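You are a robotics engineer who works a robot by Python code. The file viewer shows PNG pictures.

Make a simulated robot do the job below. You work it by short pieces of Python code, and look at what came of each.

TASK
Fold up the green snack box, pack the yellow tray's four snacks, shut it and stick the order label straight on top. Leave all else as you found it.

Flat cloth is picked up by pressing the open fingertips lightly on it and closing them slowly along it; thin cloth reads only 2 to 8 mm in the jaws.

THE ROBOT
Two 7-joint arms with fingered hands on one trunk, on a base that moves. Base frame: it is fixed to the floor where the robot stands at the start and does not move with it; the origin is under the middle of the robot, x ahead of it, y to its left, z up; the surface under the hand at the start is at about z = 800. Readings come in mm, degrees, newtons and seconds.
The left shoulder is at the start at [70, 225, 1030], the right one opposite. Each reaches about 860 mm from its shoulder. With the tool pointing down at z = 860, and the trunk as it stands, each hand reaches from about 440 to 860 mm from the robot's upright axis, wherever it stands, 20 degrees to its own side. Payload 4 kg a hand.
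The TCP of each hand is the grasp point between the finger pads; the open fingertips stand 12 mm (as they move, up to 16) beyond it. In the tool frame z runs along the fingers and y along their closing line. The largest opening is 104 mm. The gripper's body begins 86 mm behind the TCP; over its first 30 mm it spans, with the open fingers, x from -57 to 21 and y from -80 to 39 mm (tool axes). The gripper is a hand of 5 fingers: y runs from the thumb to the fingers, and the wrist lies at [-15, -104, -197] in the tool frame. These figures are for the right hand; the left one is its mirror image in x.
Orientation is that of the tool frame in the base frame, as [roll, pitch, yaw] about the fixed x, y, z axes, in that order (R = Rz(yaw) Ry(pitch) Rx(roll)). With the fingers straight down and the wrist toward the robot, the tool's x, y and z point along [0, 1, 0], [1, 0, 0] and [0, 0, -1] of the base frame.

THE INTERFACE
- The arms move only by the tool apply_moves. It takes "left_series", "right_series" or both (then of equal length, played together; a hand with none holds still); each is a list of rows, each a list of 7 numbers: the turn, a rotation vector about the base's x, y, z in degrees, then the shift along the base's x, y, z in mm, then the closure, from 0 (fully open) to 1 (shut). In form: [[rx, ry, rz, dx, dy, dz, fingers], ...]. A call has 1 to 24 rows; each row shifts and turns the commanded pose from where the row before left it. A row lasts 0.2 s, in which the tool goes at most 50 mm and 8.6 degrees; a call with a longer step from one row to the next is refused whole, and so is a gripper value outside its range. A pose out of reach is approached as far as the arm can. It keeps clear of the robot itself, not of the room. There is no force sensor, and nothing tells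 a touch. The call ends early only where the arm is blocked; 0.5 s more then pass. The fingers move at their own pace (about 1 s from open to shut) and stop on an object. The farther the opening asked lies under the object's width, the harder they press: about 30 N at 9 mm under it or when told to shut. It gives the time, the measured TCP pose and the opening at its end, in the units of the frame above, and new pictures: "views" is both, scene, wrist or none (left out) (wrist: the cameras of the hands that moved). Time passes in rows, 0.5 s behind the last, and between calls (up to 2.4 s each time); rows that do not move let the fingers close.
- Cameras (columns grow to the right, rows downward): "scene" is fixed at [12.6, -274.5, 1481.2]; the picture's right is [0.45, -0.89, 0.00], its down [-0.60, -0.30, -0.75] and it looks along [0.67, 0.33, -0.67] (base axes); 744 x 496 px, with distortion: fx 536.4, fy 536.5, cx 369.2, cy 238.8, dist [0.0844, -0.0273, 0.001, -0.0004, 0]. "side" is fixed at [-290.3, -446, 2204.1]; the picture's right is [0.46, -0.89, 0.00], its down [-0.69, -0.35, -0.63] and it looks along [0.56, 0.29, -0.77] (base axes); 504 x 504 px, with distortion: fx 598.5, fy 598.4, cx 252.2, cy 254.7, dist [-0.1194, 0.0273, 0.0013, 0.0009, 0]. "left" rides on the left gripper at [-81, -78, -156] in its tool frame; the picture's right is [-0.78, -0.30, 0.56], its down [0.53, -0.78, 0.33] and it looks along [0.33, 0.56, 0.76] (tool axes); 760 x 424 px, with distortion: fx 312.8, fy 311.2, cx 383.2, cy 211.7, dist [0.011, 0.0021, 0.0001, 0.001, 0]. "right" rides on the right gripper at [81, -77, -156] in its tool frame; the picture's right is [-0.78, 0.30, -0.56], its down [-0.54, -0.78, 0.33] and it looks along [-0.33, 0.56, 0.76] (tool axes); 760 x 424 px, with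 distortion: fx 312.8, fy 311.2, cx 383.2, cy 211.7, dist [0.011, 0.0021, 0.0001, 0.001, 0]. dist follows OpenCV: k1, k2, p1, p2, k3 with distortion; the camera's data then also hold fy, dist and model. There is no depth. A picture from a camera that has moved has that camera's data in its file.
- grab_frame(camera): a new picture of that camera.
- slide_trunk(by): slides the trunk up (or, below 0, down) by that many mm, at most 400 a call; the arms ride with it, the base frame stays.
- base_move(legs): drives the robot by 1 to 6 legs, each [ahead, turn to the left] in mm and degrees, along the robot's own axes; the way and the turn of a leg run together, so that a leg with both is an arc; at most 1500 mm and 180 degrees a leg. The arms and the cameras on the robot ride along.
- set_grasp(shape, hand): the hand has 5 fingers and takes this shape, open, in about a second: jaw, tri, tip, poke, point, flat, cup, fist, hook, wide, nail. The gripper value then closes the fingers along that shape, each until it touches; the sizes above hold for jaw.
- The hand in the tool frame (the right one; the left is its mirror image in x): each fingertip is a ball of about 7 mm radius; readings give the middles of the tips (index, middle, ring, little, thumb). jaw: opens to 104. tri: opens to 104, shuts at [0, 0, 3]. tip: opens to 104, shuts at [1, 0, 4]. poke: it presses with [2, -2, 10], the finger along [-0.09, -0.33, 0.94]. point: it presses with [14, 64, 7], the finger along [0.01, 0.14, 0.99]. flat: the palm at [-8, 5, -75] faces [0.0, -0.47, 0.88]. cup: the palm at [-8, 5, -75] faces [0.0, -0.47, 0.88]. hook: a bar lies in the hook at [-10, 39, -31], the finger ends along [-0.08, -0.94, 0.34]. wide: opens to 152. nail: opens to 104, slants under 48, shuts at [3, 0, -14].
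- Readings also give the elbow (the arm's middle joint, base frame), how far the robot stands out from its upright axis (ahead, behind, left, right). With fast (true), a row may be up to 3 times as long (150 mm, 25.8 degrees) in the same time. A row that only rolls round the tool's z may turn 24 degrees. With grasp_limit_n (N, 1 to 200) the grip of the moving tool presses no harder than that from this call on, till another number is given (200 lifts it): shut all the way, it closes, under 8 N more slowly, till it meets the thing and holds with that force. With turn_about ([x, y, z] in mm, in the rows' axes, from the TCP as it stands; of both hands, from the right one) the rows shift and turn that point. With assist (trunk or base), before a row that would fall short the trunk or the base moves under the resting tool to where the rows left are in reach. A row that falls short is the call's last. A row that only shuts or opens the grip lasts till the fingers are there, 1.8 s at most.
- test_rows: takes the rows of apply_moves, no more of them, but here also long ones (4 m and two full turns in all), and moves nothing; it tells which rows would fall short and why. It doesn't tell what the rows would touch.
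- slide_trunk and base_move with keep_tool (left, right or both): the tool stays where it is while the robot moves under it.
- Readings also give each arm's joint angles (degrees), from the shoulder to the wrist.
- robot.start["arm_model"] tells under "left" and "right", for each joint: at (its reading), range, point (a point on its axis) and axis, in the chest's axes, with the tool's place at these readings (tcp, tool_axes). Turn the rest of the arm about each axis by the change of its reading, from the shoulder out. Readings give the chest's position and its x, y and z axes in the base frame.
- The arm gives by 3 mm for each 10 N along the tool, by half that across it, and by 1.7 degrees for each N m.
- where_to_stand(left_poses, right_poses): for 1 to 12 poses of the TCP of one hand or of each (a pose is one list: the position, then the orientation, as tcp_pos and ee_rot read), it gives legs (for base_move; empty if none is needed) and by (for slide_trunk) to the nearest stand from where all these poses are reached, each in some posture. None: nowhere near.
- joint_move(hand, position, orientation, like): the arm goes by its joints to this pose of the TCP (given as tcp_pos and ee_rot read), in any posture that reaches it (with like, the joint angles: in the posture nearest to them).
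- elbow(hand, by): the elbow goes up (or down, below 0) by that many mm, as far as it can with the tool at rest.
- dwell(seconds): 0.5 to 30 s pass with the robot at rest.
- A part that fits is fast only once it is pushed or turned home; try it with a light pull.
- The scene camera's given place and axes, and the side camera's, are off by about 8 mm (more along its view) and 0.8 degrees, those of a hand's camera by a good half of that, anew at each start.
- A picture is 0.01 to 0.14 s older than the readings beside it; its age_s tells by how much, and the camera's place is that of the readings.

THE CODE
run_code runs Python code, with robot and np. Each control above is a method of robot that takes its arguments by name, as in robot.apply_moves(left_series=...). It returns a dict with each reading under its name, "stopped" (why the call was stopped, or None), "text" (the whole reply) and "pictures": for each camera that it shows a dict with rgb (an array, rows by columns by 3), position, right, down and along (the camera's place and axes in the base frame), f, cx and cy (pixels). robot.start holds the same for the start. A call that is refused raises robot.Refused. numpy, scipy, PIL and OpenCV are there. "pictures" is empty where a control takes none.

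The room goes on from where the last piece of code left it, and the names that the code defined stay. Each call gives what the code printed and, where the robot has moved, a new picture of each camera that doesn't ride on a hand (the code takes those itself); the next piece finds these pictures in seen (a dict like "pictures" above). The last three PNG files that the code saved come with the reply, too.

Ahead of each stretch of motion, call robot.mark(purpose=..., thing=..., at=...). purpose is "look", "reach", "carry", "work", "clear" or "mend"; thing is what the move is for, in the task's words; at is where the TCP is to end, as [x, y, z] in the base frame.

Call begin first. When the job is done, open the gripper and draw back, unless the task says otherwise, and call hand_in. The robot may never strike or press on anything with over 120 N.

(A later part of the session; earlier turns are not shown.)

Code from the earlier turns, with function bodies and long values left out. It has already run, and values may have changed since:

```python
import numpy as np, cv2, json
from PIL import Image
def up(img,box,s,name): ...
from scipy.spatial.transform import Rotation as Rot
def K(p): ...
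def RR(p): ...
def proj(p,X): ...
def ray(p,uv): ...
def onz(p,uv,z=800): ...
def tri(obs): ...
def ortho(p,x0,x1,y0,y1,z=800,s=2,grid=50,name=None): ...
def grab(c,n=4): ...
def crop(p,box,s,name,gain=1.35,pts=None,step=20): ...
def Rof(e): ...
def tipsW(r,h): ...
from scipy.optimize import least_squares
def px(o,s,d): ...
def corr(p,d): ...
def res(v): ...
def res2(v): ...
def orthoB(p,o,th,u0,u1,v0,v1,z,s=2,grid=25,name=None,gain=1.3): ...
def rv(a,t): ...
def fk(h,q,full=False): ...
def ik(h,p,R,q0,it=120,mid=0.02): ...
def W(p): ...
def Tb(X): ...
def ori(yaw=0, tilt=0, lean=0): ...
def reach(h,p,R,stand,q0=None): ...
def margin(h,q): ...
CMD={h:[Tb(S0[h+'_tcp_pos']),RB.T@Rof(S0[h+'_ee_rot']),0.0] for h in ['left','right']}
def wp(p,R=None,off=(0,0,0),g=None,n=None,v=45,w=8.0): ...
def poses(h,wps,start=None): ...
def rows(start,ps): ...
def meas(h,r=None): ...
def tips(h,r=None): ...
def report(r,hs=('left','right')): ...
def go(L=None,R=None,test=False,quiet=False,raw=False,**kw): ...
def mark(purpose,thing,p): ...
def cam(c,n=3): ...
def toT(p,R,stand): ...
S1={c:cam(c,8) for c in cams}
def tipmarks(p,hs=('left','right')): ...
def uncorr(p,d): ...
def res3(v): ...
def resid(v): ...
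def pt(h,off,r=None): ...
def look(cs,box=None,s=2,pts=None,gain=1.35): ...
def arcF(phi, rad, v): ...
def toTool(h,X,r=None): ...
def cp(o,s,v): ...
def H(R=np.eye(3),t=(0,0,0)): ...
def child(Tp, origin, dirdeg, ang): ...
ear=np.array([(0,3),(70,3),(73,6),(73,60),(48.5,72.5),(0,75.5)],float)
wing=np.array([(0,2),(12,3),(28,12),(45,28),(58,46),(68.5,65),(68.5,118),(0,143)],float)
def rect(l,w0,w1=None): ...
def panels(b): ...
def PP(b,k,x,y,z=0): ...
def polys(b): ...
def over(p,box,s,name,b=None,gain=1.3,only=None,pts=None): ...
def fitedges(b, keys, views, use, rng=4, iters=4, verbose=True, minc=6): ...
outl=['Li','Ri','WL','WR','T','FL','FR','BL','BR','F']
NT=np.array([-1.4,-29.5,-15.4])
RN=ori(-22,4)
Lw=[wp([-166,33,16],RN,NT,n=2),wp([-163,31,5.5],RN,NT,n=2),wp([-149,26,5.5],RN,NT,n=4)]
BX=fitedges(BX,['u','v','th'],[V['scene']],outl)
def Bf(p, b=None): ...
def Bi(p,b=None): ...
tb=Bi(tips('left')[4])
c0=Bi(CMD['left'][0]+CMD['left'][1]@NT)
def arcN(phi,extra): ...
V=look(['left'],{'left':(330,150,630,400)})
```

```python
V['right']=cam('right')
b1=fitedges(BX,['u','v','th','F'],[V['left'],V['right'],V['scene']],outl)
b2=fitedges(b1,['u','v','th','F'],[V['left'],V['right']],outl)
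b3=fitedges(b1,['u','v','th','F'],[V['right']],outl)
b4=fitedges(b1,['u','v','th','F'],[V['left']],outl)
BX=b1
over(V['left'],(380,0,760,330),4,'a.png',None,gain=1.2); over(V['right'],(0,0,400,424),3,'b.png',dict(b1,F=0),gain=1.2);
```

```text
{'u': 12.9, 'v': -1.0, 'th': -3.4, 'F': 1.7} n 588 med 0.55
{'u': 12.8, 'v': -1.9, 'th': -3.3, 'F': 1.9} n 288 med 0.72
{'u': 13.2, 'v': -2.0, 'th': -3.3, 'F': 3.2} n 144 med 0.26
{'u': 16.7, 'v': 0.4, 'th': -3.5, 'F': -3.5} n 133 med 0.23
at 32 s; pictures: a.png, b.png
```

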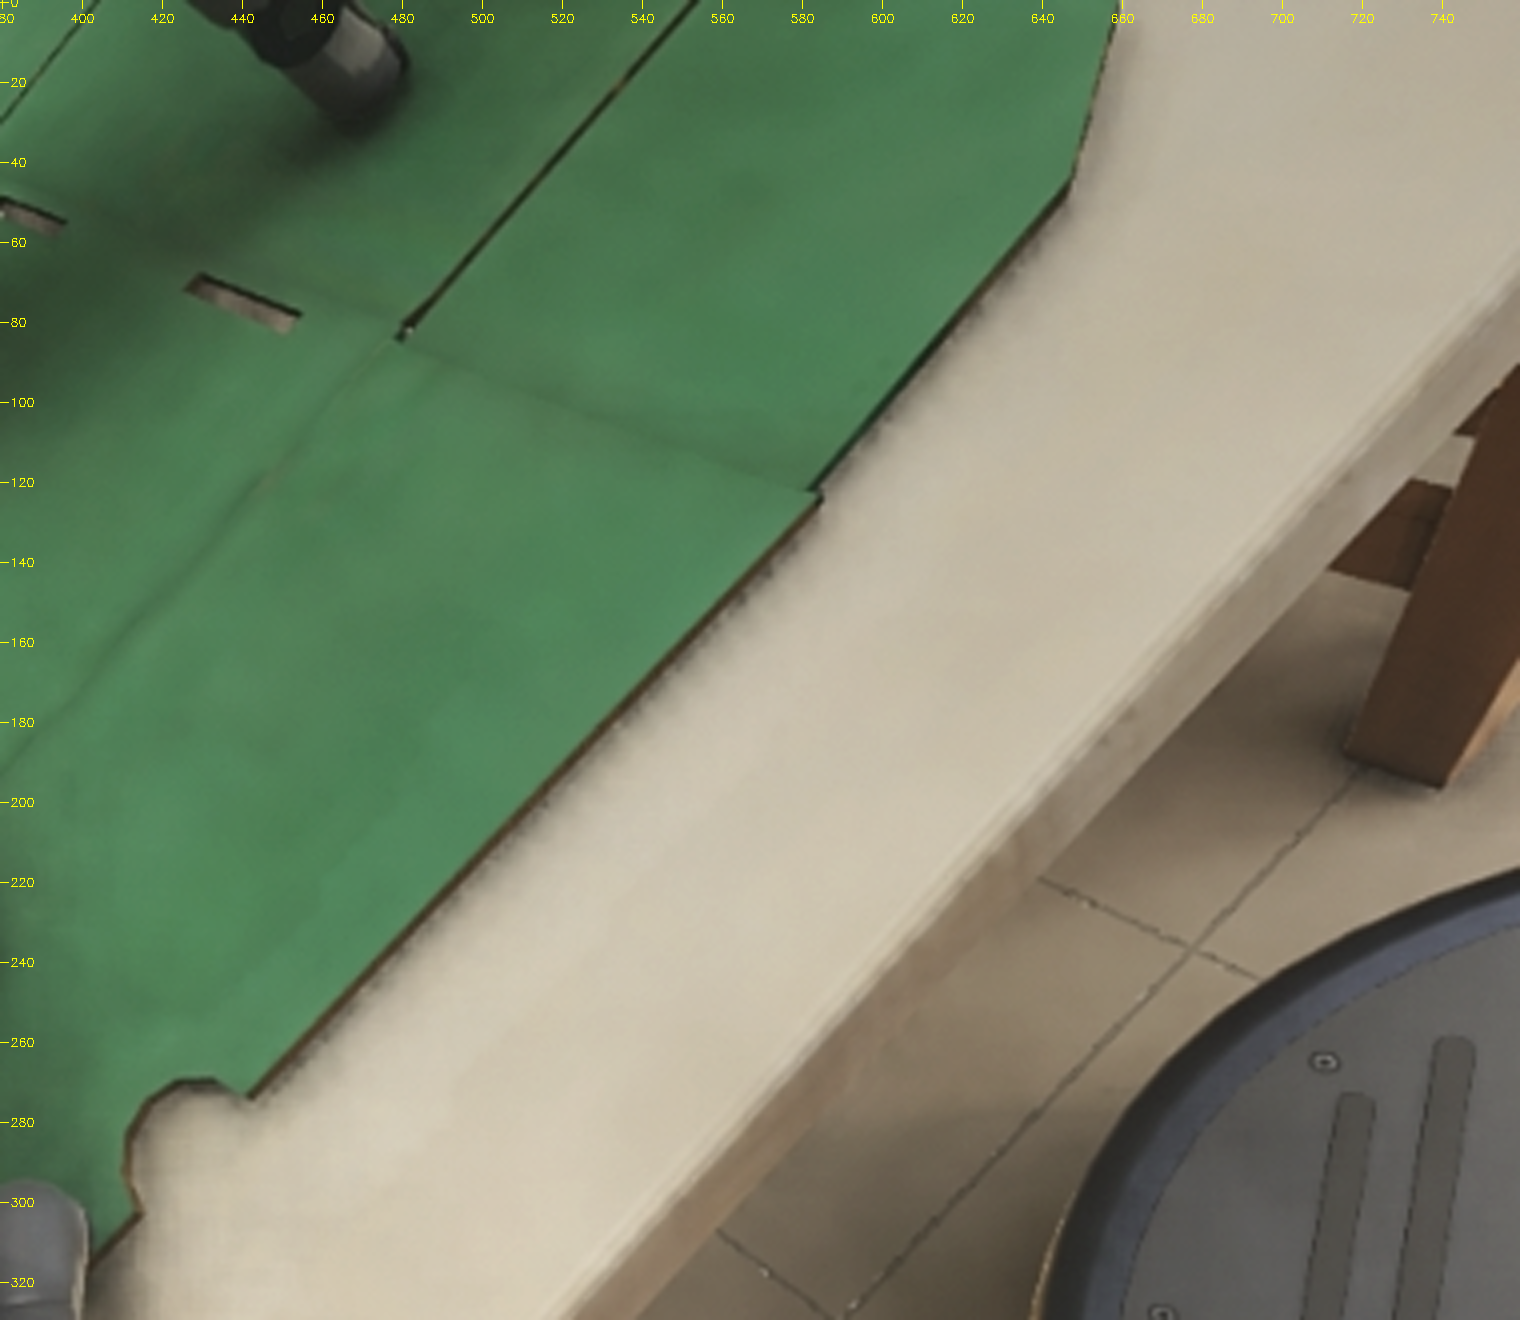

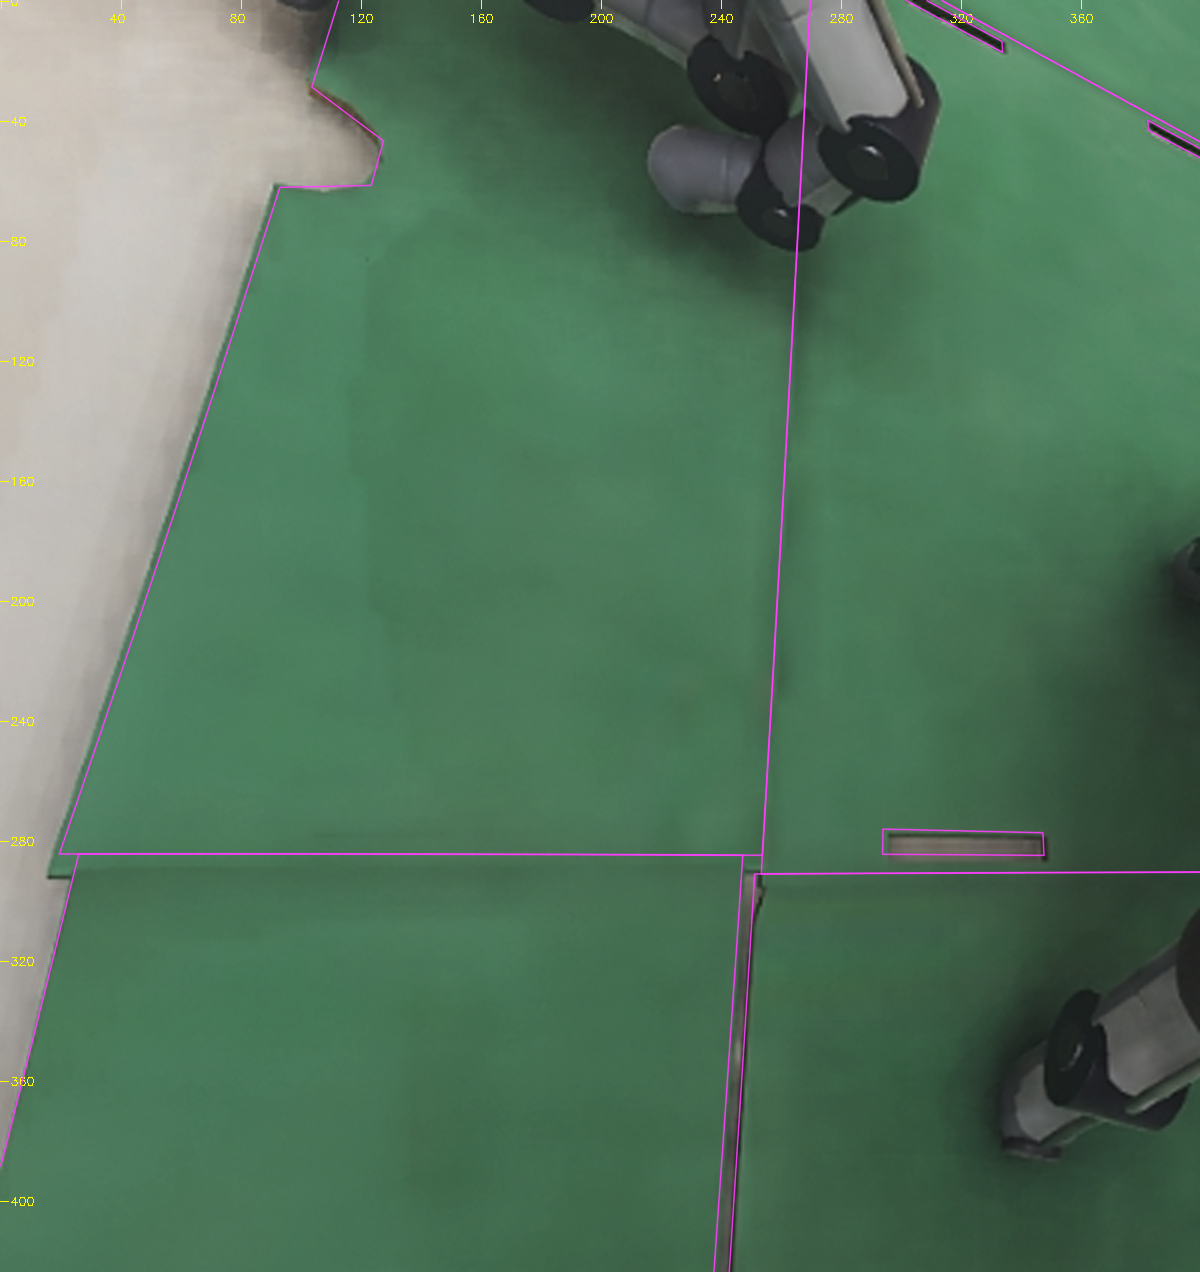

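```python
RN=ori(-25,4)
Lw=[wp(Bf([-168,30,14]),RN,NT,n=1),wp(Bf([-167,28,4.5]),RN,NT,n=2),wp(Bf([-156,24,4.5]),RN,NT,n=4)]
mark('mend','green snack box front wall',poses('left',Lw)[-1][0])
r=go(L=Lw)
print('thumb',Bi(tips('left')[4]))
V=look(['left'],{'left':(330,230,500,390)})
V['scene']=cam('scene'); V['right']=cam('right')
fitedges(BX,['u','v','th','F'],[V['scene']],outl);b1=fitedges(BX,['u','v','th','F'],[V['right']],outl); print(Bi(tips('left')[4],b1))
over(V['scene'],(200,320,300,400),12,'a.png');
```

```text
t33.6 left tcp [-115.7   22.4   -4.4] err [-2.5  1.9  4.4] rot [-0.1  0.4 -0.1] w 46.8 q [30, 52, -61, 133, 35, -58, 25] elb [-440.  295.  166.] chest 1150.1
    tips [[-89.5, 9.4, 11.8], [-119.1, 33.4, 42.5], [-145.1, 34.9, 7.8]] tool [[-0.7, 30.2, -14.3], [8.4, -4.7, -47.3], [-1.2, -31.1, -14.2]]
thumb [-159.79349663   26.60909483    7.76756167]
{'u': 11.8, 'v': -0.7, 'th': -3.3, 'F': 1.6} n 317 med 0.26
{'u': 12.9, 'v': -2.6, 'th': -3.2, 'F': 2.0} n 126 med 0.36
[-159.88735784   28.4778049     7.76756167]
at 34 s; pictures: scene, side, v0.png, a.png
```

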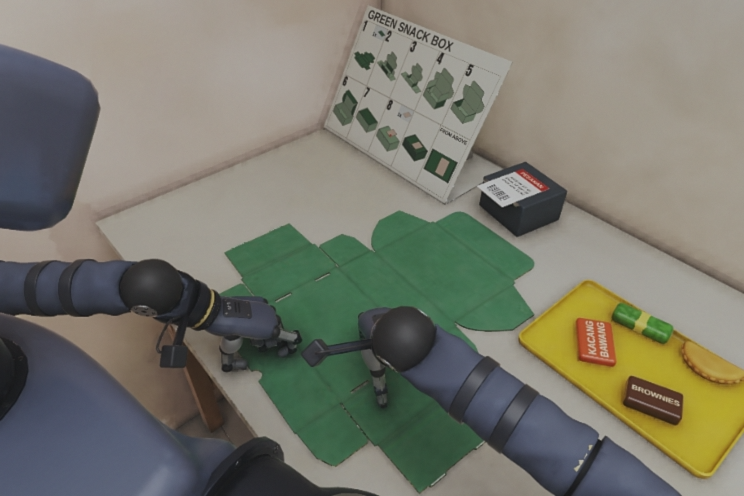

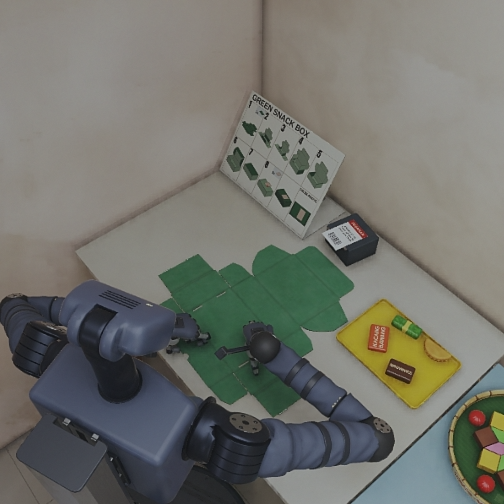

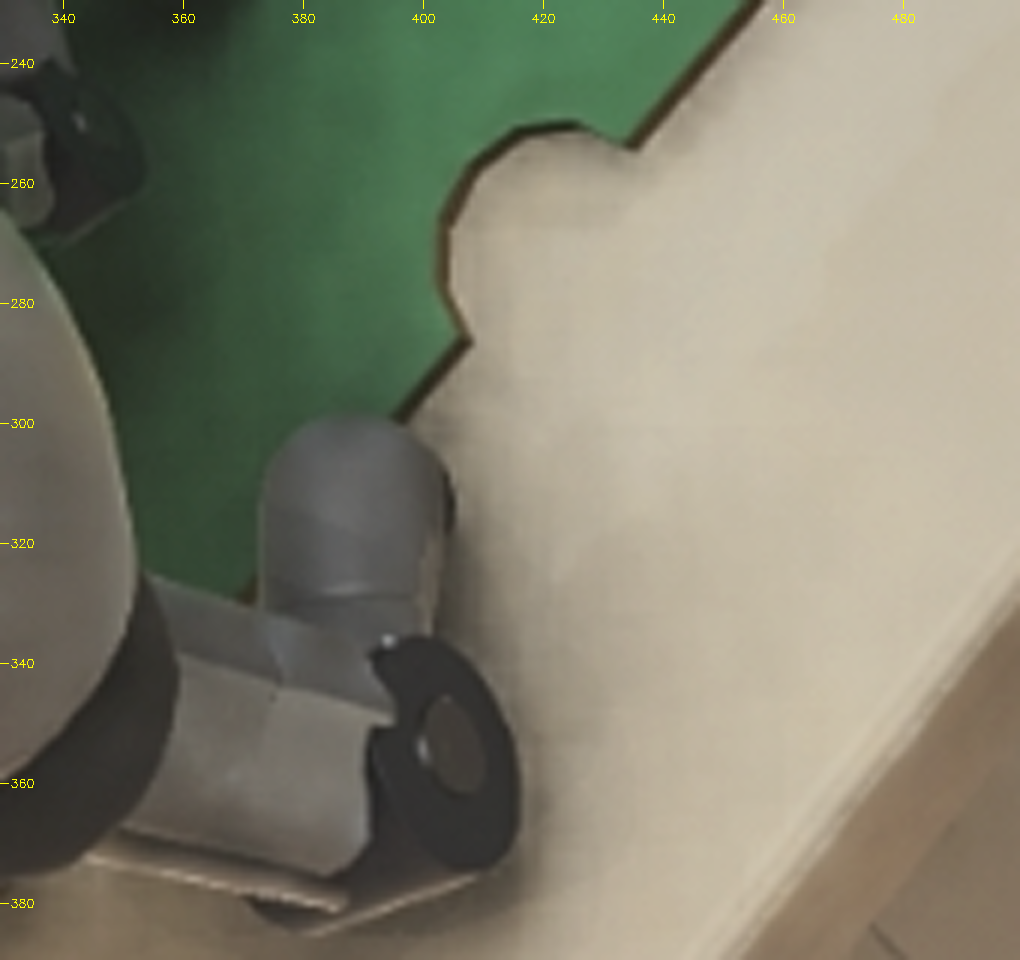

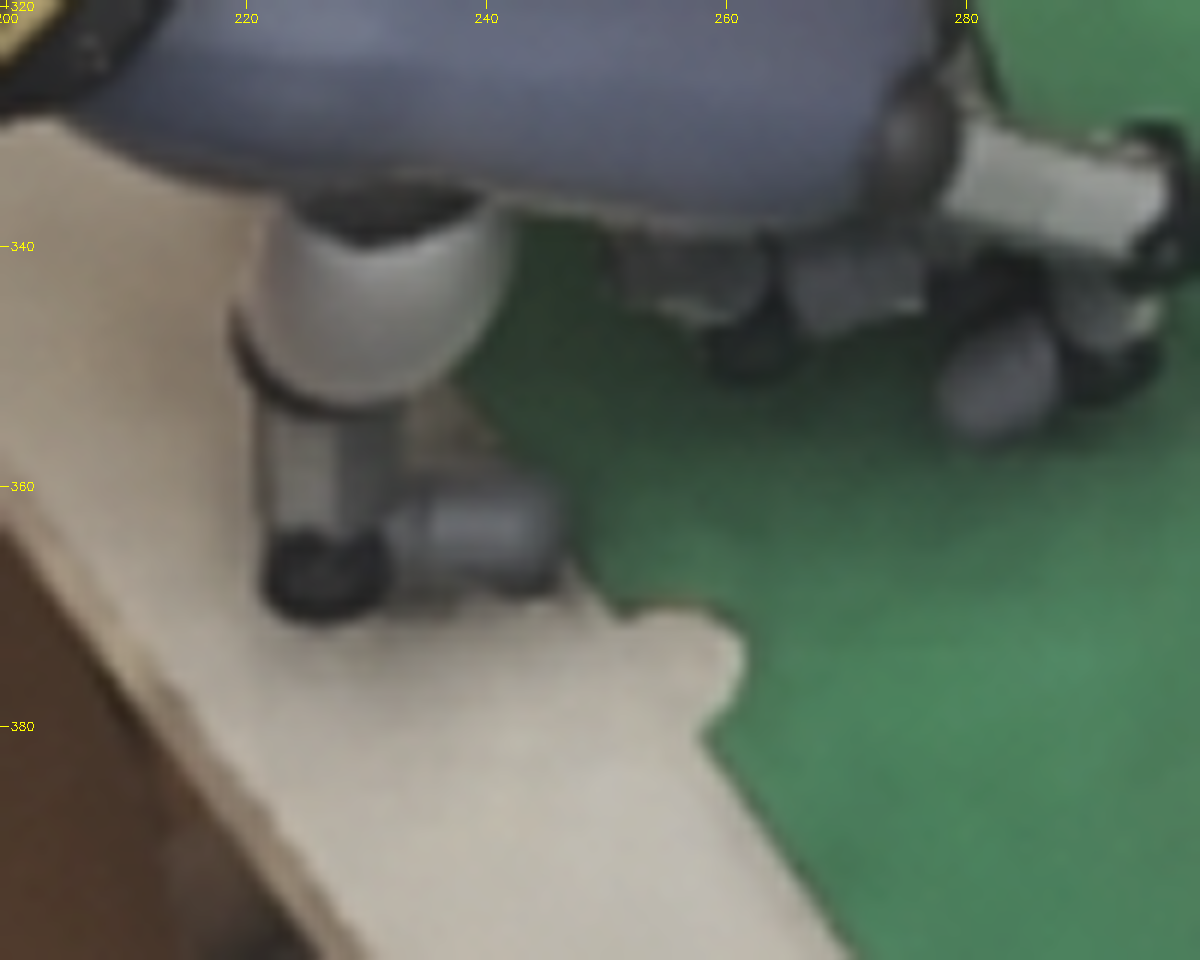

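```python
def arcN(phi,rad=74,v=25):
    a=np.radians(phi); return Bf([-77-rad*np.cos(a)-5.5,v,0.75+rad*np.sin(a)+5-2.2])
Lw=[wp(arcN(a),RN,NT,n=1) for a in (3,6,10,15,20,25)]
mark('work','green snack box front wall',poses('left',Lw)[-1][0])
r=go(L=Lw)
print('thumb',Bi(tips('left')[4]))
V=look(['left','right'])
```

```text
t35.3 left tcp [-106.9   19.7   24.5] err [-0.1 -1.4  3. ] rot [-0.2 -0.  -0. ] w 43.9 q [34, 52, -60, 134, 39, -61, 25] elb [-430.  301.  174.] chest 1149.9
    tips [[-80.8, 6.8, 40.9], [-110.6, 30.8, 71.3], [-135.4, 31.4, 37.1]] tool [[-0.7, 30.2, -14.3], [8.4, -4.7, -47.3], [-1.5, -29.8, -14.8]]
thumb [-149.88491628   23.63661504   37.13665877]
at 35 s; pictures: scene, side, v0.png, v1.png
```

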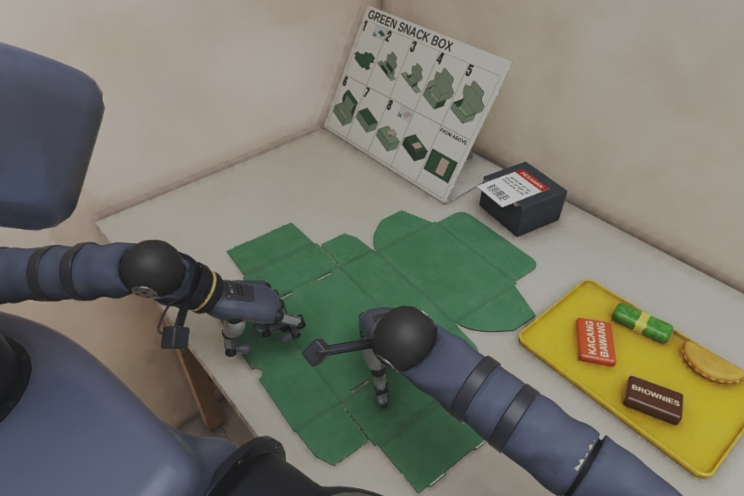

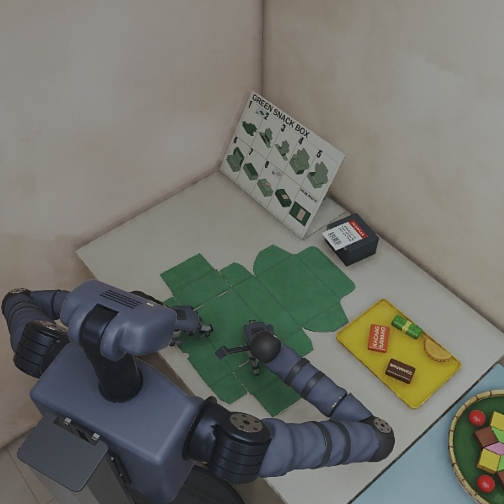

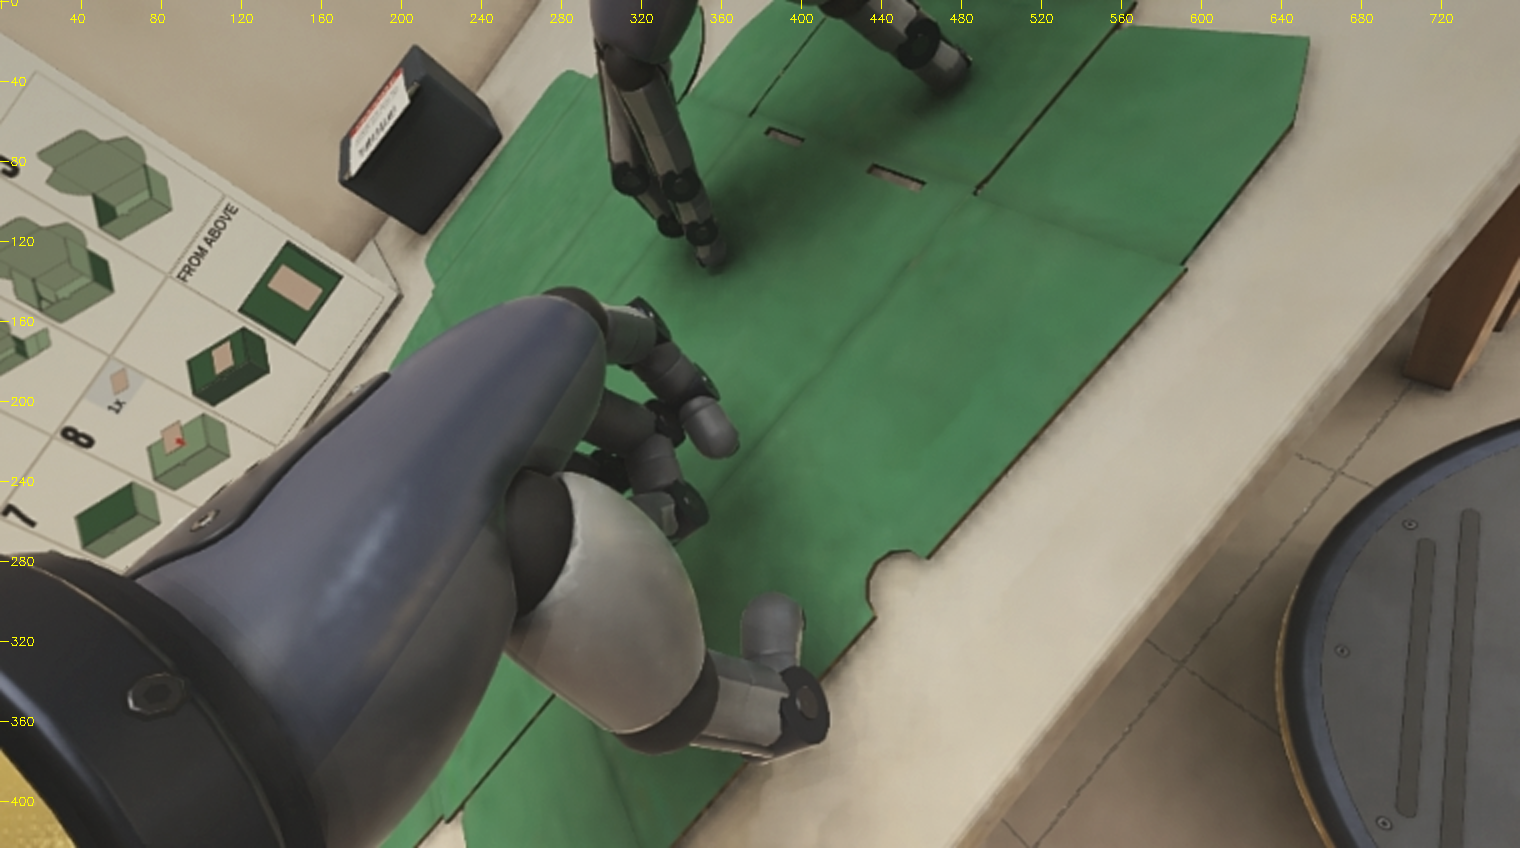

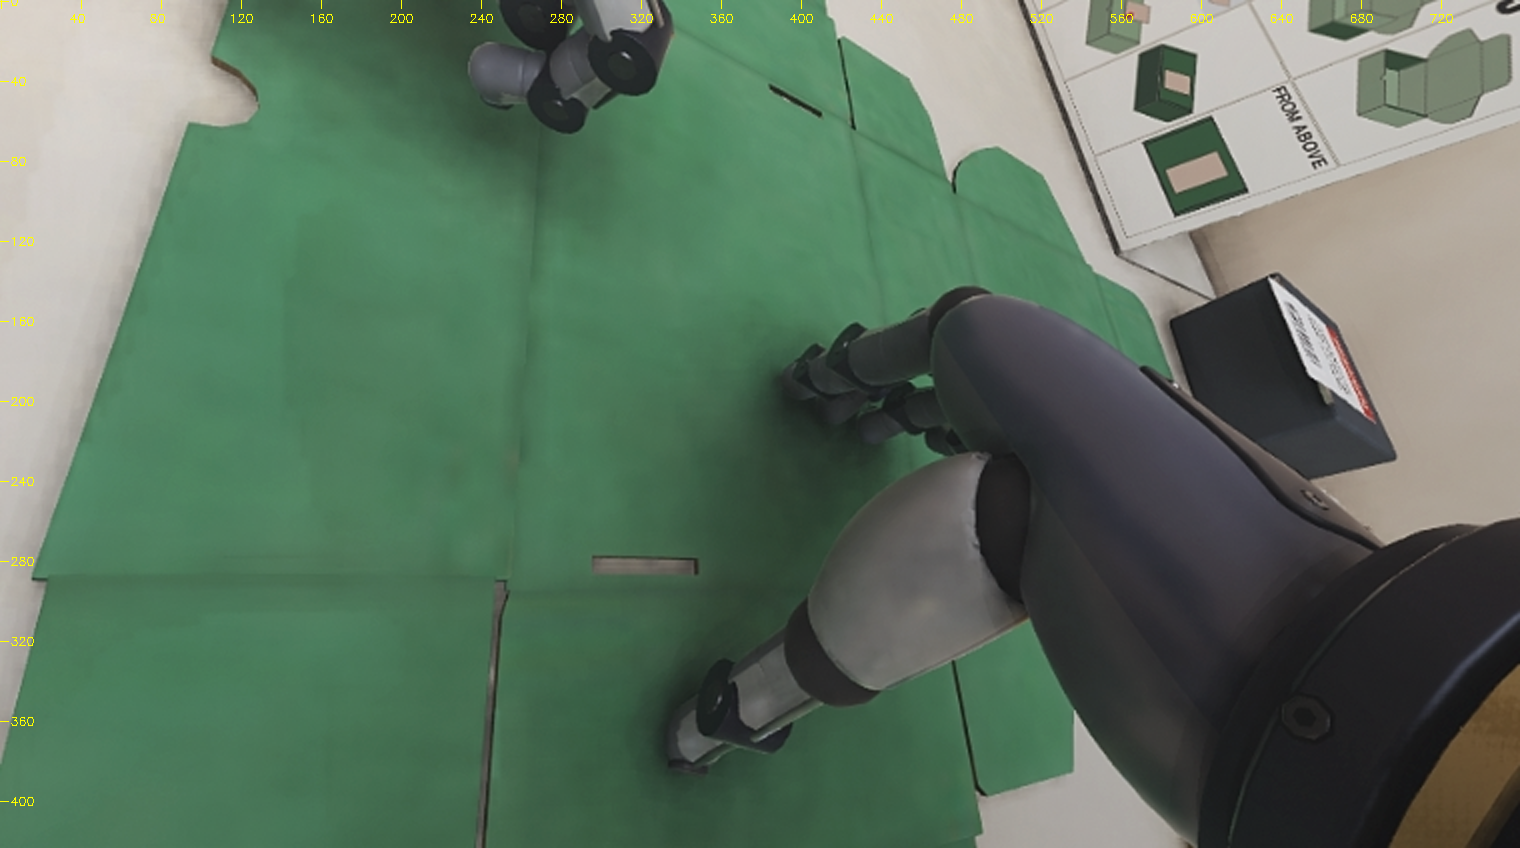

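```python
V['scene']=cam('scene')
BX=fitedges(BX,['u','v','th','F'],[V['scene'],V['right']],outl,rng=6)
b1=fitedges(BX,['u','v','th','F'],[V['right']],outl)
RN=ori(-20,4)
Lw=[wp(Bf([-169,-26,18]),RN,NT,n=2),wp(Bf([-166,-28,4.5]),RN,NT,n=2),wp(Bf([-155,-31,4.5]),RN,NT,n=3)]
go(L=Lw,test=True);
```

```text
{'u': 14.0, 'v': -1.3, 'th': -3.9, 'F': 2.4} n 456 med 0.43
{'u': 13.9, 'v': -1.7, 'th': -3.9, 'F': 2.2} n 143 med 0.27
7 rows; every row is in reach
left fingertips at the last pose, as now bent (base frame): [[378.0, 24.0, 810.0], [359.0, 56.0, 841.0], [367.0, 70.0, 849.0], [374.0, 79.0, 855.0], [335.0, 65.0, 807.0]]
at 35 s; pictures: scene, side
```

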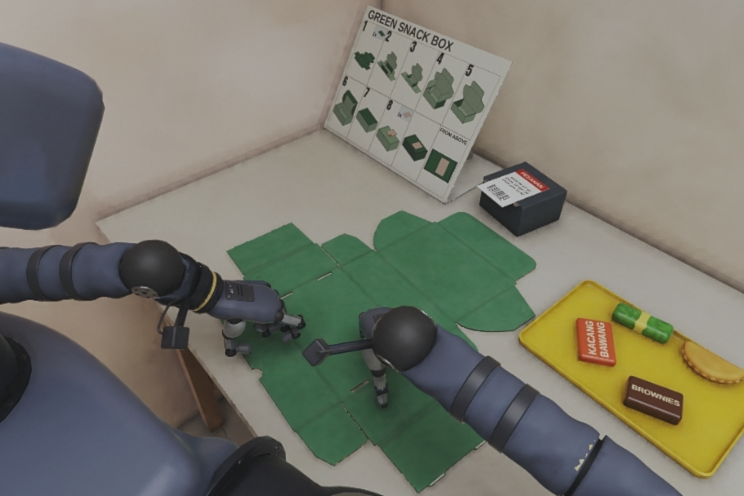

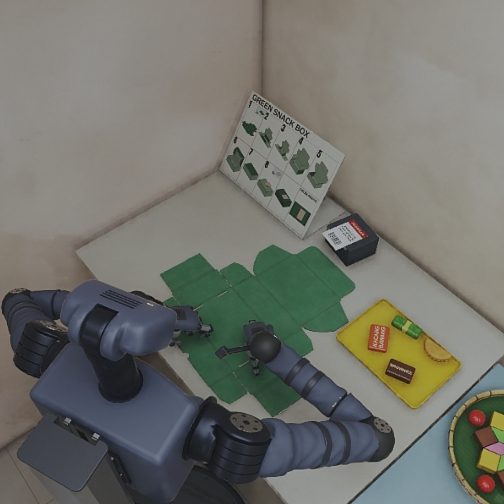

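```python
def arcN(phi,rad,v):
    a=np.radians(phi); return Bf([-77-rad*np.cos(a)-5.5,v,0.75+rad*np.sin(a)+5-2.5])
Lw+= [wp(arcN(a,rd,-31),RN,NT,n=1) for a,rd in ((3.5,72.5),(6,72),(8.5,71.5))]
mark('mend','green snack box front wall',poses('left',Lw)[-1][0])
r=go(L=Lw)
V=look(['left','right']); V['scene']=cam('scene')
b1=fitedges(BX,['u','v','th'],[V['scene']],['Li','Ri','WL','WR','T','BL','BR'])
for F0 in (2,8): b2=fitedges(dict(b1,F=F0),['u','v','th','F'],[V['right']],outl,rng=6)
print('thumb',Bi(tips('left')[4],b2))
```

```text
t37.6 left tcp [-114.4  -31.     1.4] err [-2.5 -0.2  0.9] rot [ 0.2 -0.2 -0. ] w 45.5 q [28, 41, -64, 136, 22, -71, 35] elb [-409.  259.  126.] chest 1149.9
    tips [[-87.3, -41.7, 17.8], [-119.2, -20.6, 48.3], [-145.1, -22.4, 12.8]] tool [[-0.7, 30.2, -14.3], [8.4, -4.7, -47.3], [-2.4, -30.9, -13.7]]
{'u': 16.3, 'v': -1.2, 'th': -3.9} n 240 med 0.4
{'u': 17.7, 'v': -1.4, 'th': -3.8, 'F': 14.0} n 143 med 0.75
{'u': 17.7, 'v': -1.4, 'th': -3.9, 'F': 13.9} n 144 med 0.75
thumb [-161.06852531  -31.94364389   12.84294435]
at 38 s; pictures: scene, side, v0.png, v1.png
```

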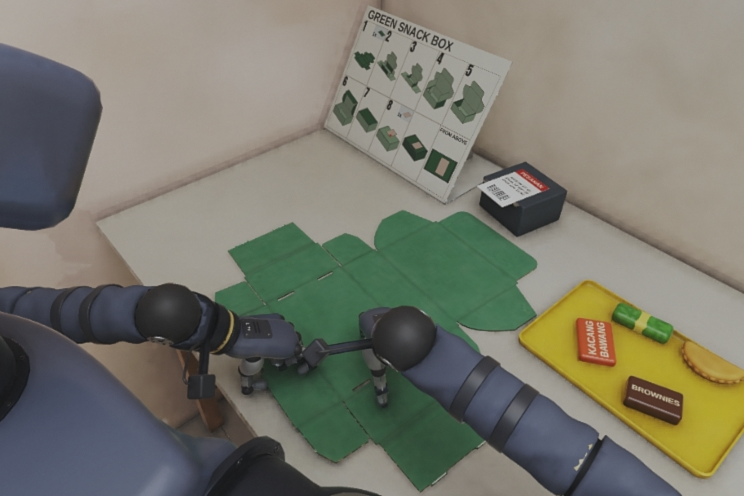

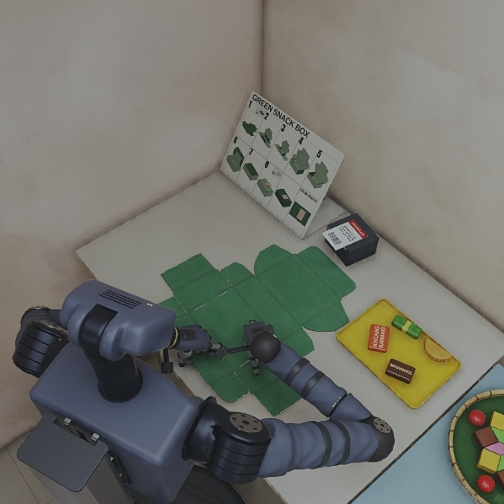

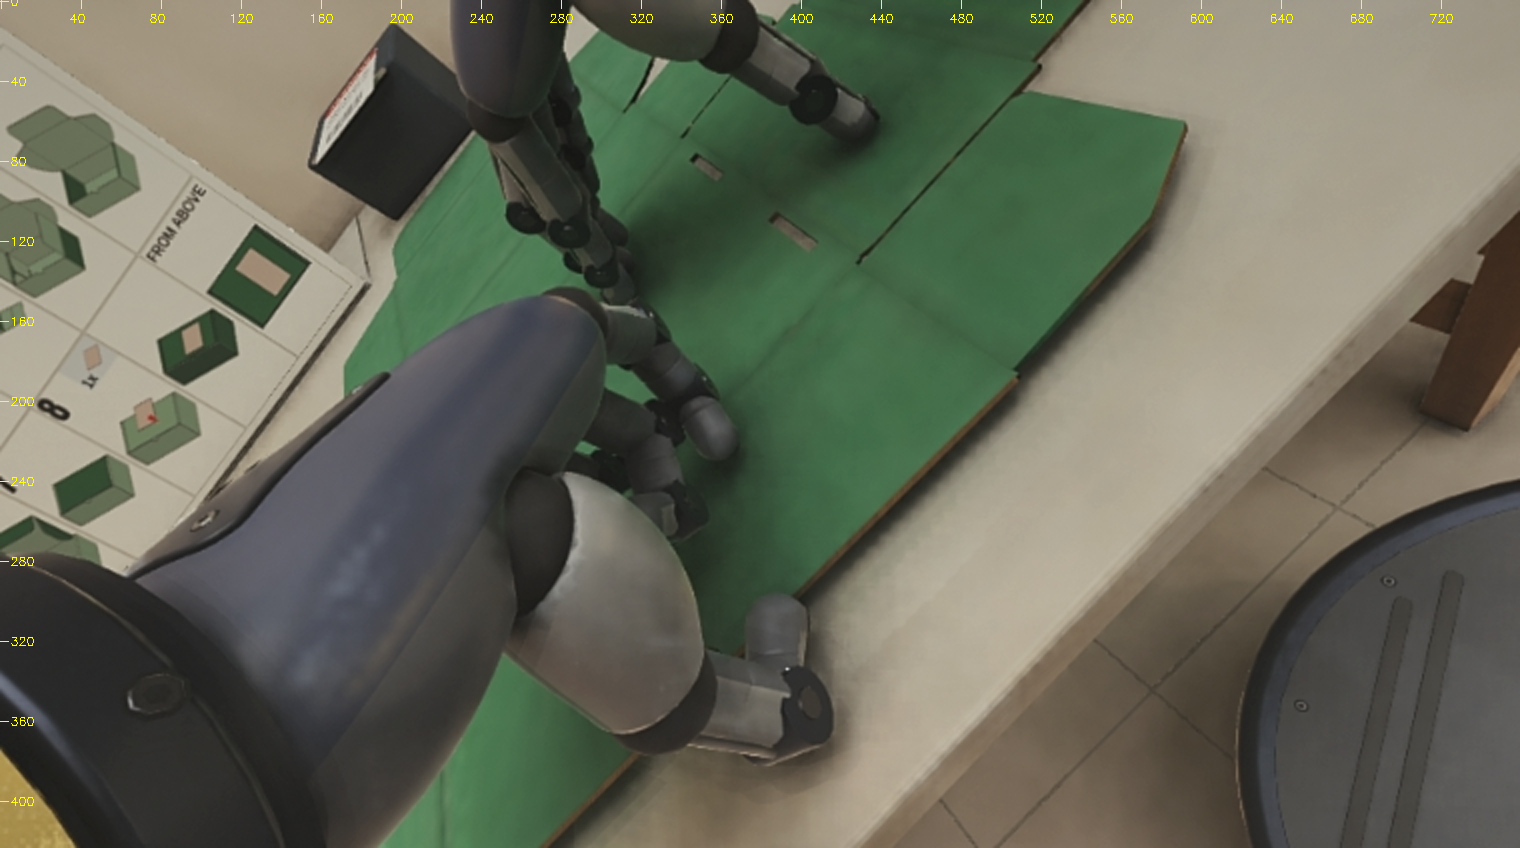

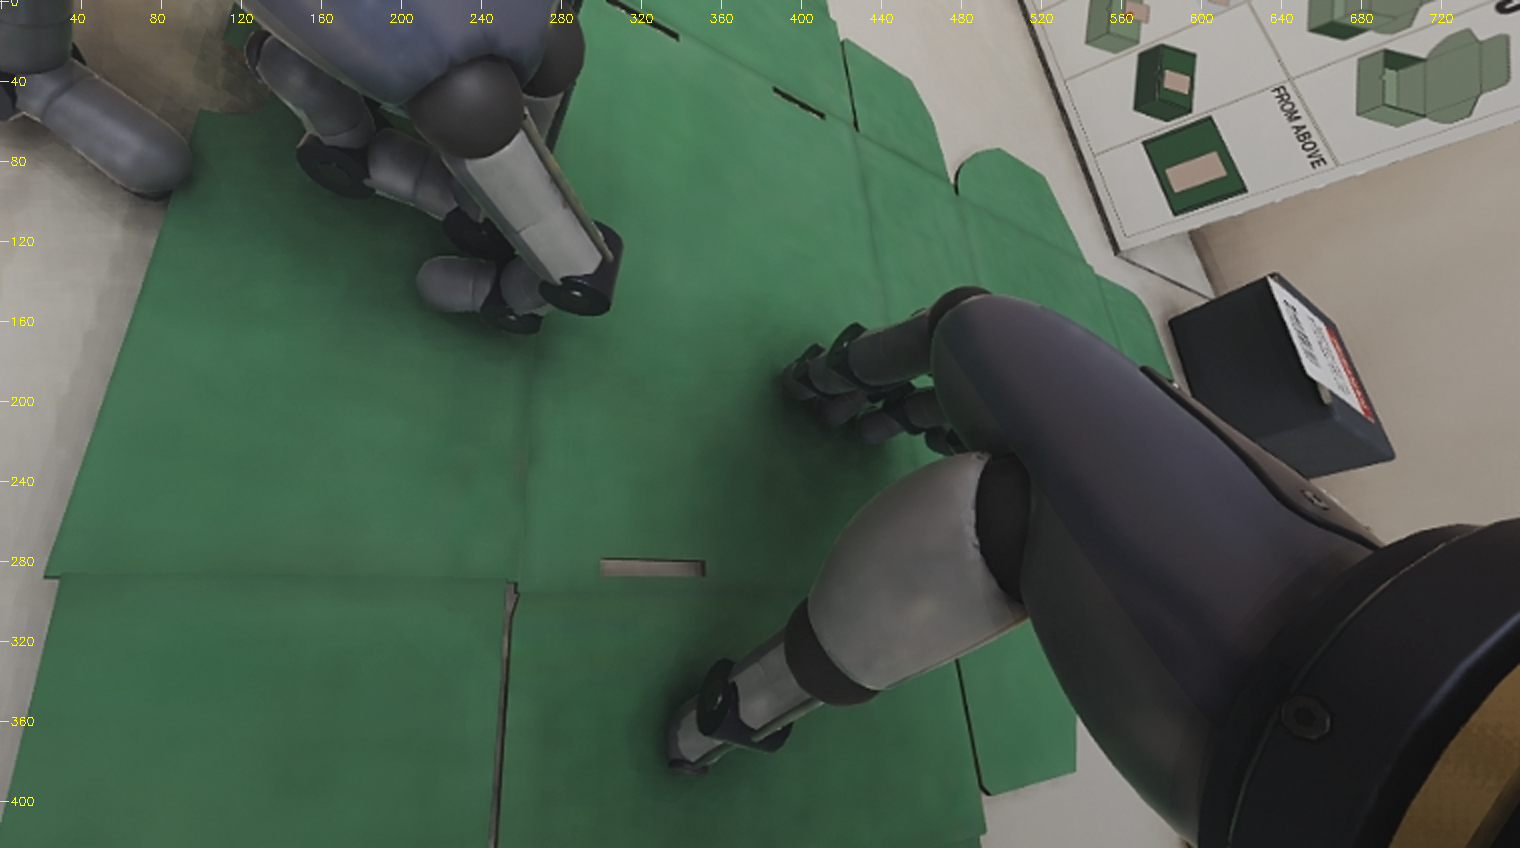

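```python
b2=fitedges(dict(b1,F=6),['u','v','th','F','FL','FR'],[V['scene'],V['left'],V['right']],outl,rng=5,iters=6)
print('thumb',Bi(tips('left')[4],b2))
over(V['left'],(300,0,660,424),3,'a.png',b2,gain=1.5); over(V['scene'],(200,270,400,480),5,'b.png',b2); over(V['right'],(0,0,130,110),10,'c.png',None,gain=1.6);
```

```text
{'u': 16.9, 'v': -1.2, 'th': -3.9, 'F': 5.0, 'FL': -0.3, 'FR': 1.2} n 595 med 0.51
thumb [-160.24585683  -32.12991606   12.84294435]
at 38 s; pictures: a.png, b.png, c.png
```

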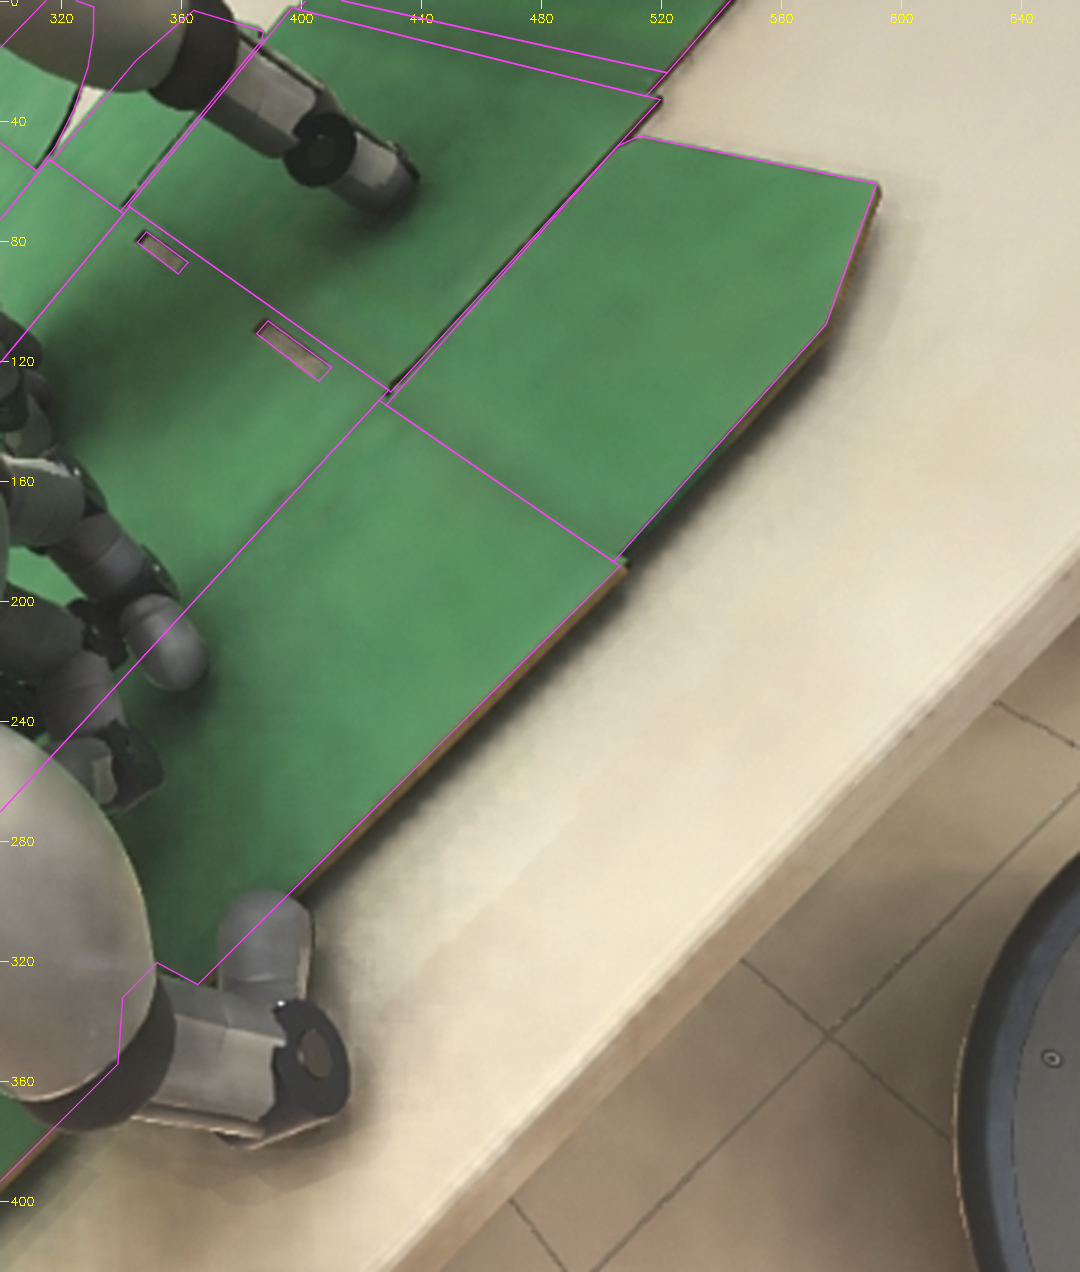

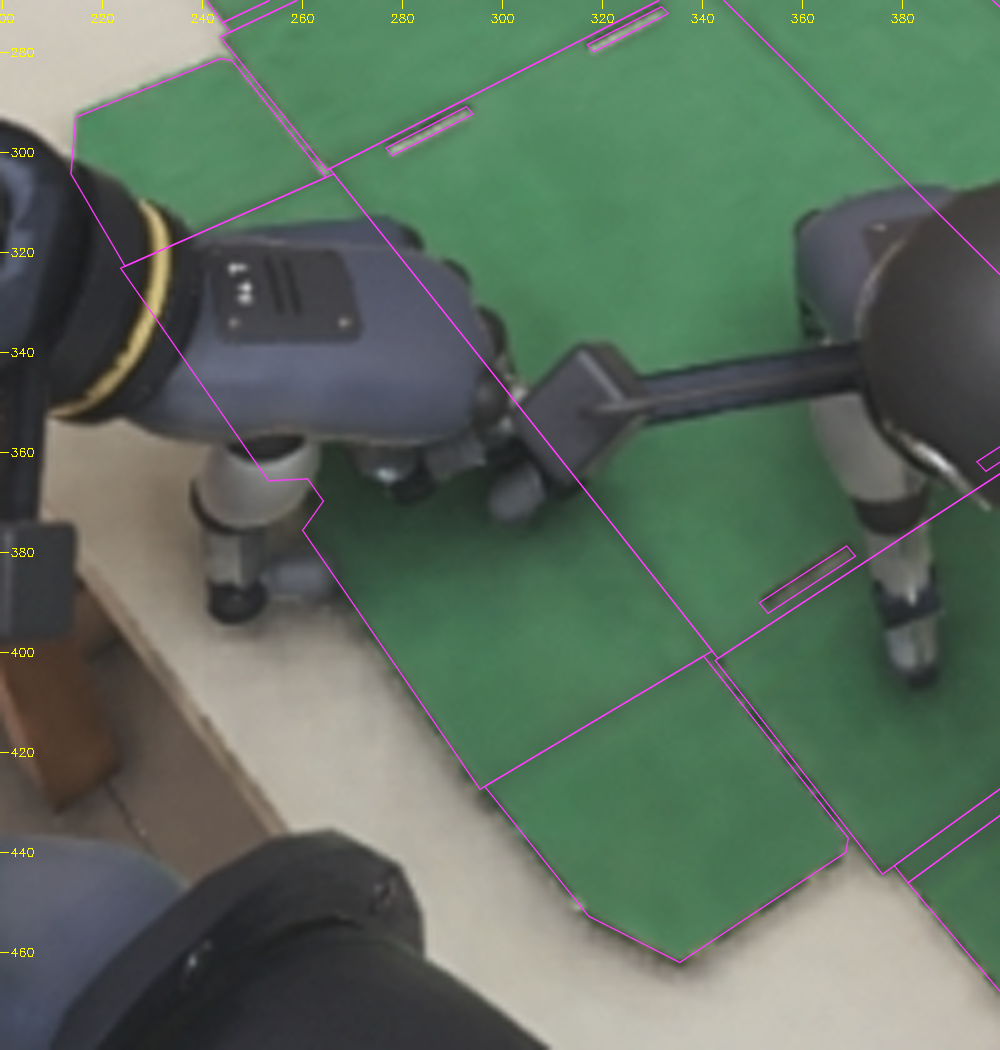

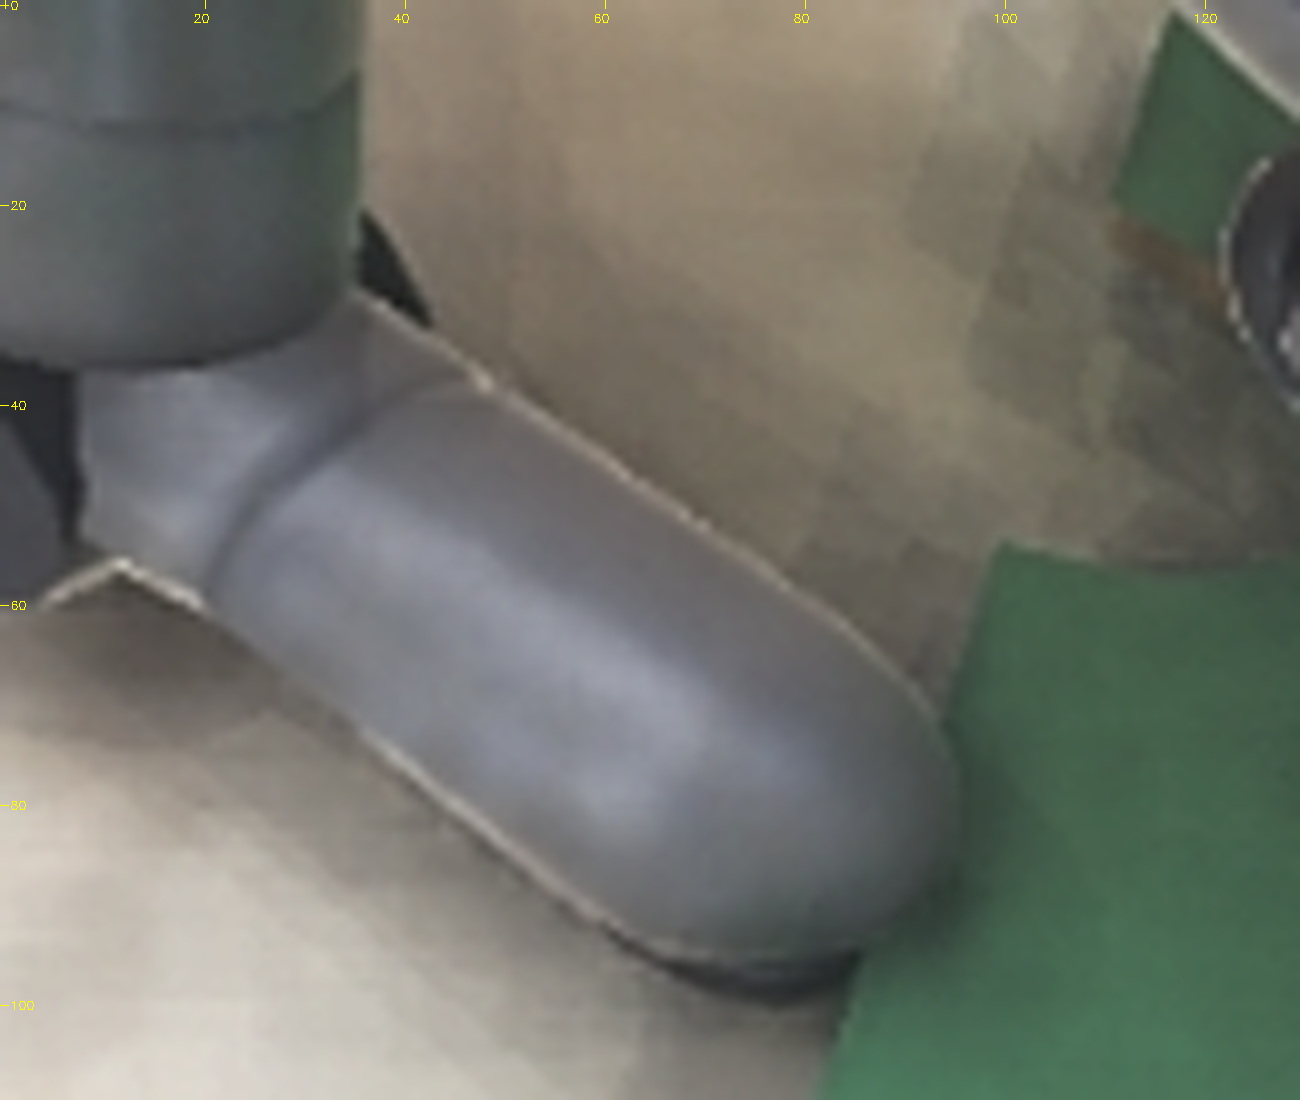

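```python
BX=dict(b2,FL=0,FR=0)
def seat(psi):
    s,c=np.sin(np.radians(psi)),np.cos(np.radians(psi)); Ny=9.8*s-5.3*c
    y=Ny+1.5 if Ny+1.5<0 else max(Ny,0); return np.sqrt(max(7.7**2-y*y,0)),Ny
def onpanel(b,k,key,phi,length,y,psi,interf,rad=None):
    ex,Ny=seat(psi); bb=dict(b); bb[key]=phi
    return PP(bb,k,(length+ex-interf) if rad is None else rad,y,-0.75-Ny)
ERRL=np.array([-0.3,0,2.0])
Lw=[]
for phi,al,it in [(9,8,5),(14,12,5),(20,17,5),(27,22,5),(35,26,4.5),(44,29,4),(54,30,4)]:
    p=onpanel(BX,'F','F',phi,77,31,al-15+phi,it)-ERRL; Lw.append(wp(p,ori(-22,al),NT,n=1)); print(phi,Bi(p).round(1))
print(Bi(CMD['left'][0]+CMD['left'][1]@NT))
r=go(L=Lw,test=True)
if 'every row' in r['text']:
    mark('work','green snack box front wall',poses('left',Lw)[-1][0])
    r=go(L=Lw); V=look(['left','right']); V['scene']=cam('scene')
    b1=fitedges(dict(BX,F=53),['u','v','th','F'],[V['scene']],outl,rng=6); print('thumb',Bi(tips('left')[4],b1)); over(V['scene'],(180,230,420,480),4,'a.png',b1)
```

```text
9 [-154.   -31.    15.2]
14 [-153.2  -31.    20.5]
20 [-151.4  -31.    26.5]
27 [-148.5  -31.    33.3]
35 [-144.1  -31.    40.9]
44 [-137.4  -31.    48.7]
54 [-127.6  -31.    55.2]
[-156.17722659  -31.11675708   13.8183729 ]
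7 rows; every row is in reach
left fingertips at the last pose, as now bent (base frame): [[399.0, 14.0, 887.0], [374.0, 54.0, 898.0], [380.0, 70.0, 905.0], [385.0, 81.0, 909.0], [361.0, 51.0, 857.0]]
t39.7 left tcp [-84.5 -34.4  57.5] err [-3.4  0.2  0.9] rot [-0.1  0.2  0.3] w 44.9 q [17, 48, -56, 139, 5, -43, 39] elb [-469.  265.  126.] chest 1149.9
    tips [[-67.0, -42.0, 85.0], [-107.0, -16.2, 96.1], [-116.0, -23.3, 56.0]] tool [[-0.7, 30.2, -14.3], [8.4, -4.7, -47.3], [-1.3, -29.7, -15.3]]
{'u': 27.1, 'v': -2.1, 'th': -4.3, 'F': 45.8} n 307 med 0.28
thumb [-141.06900829  -31.74011977   55.96298163]
at 40 s; pictures: scene, side, v0.png, v1.png, a.png
```

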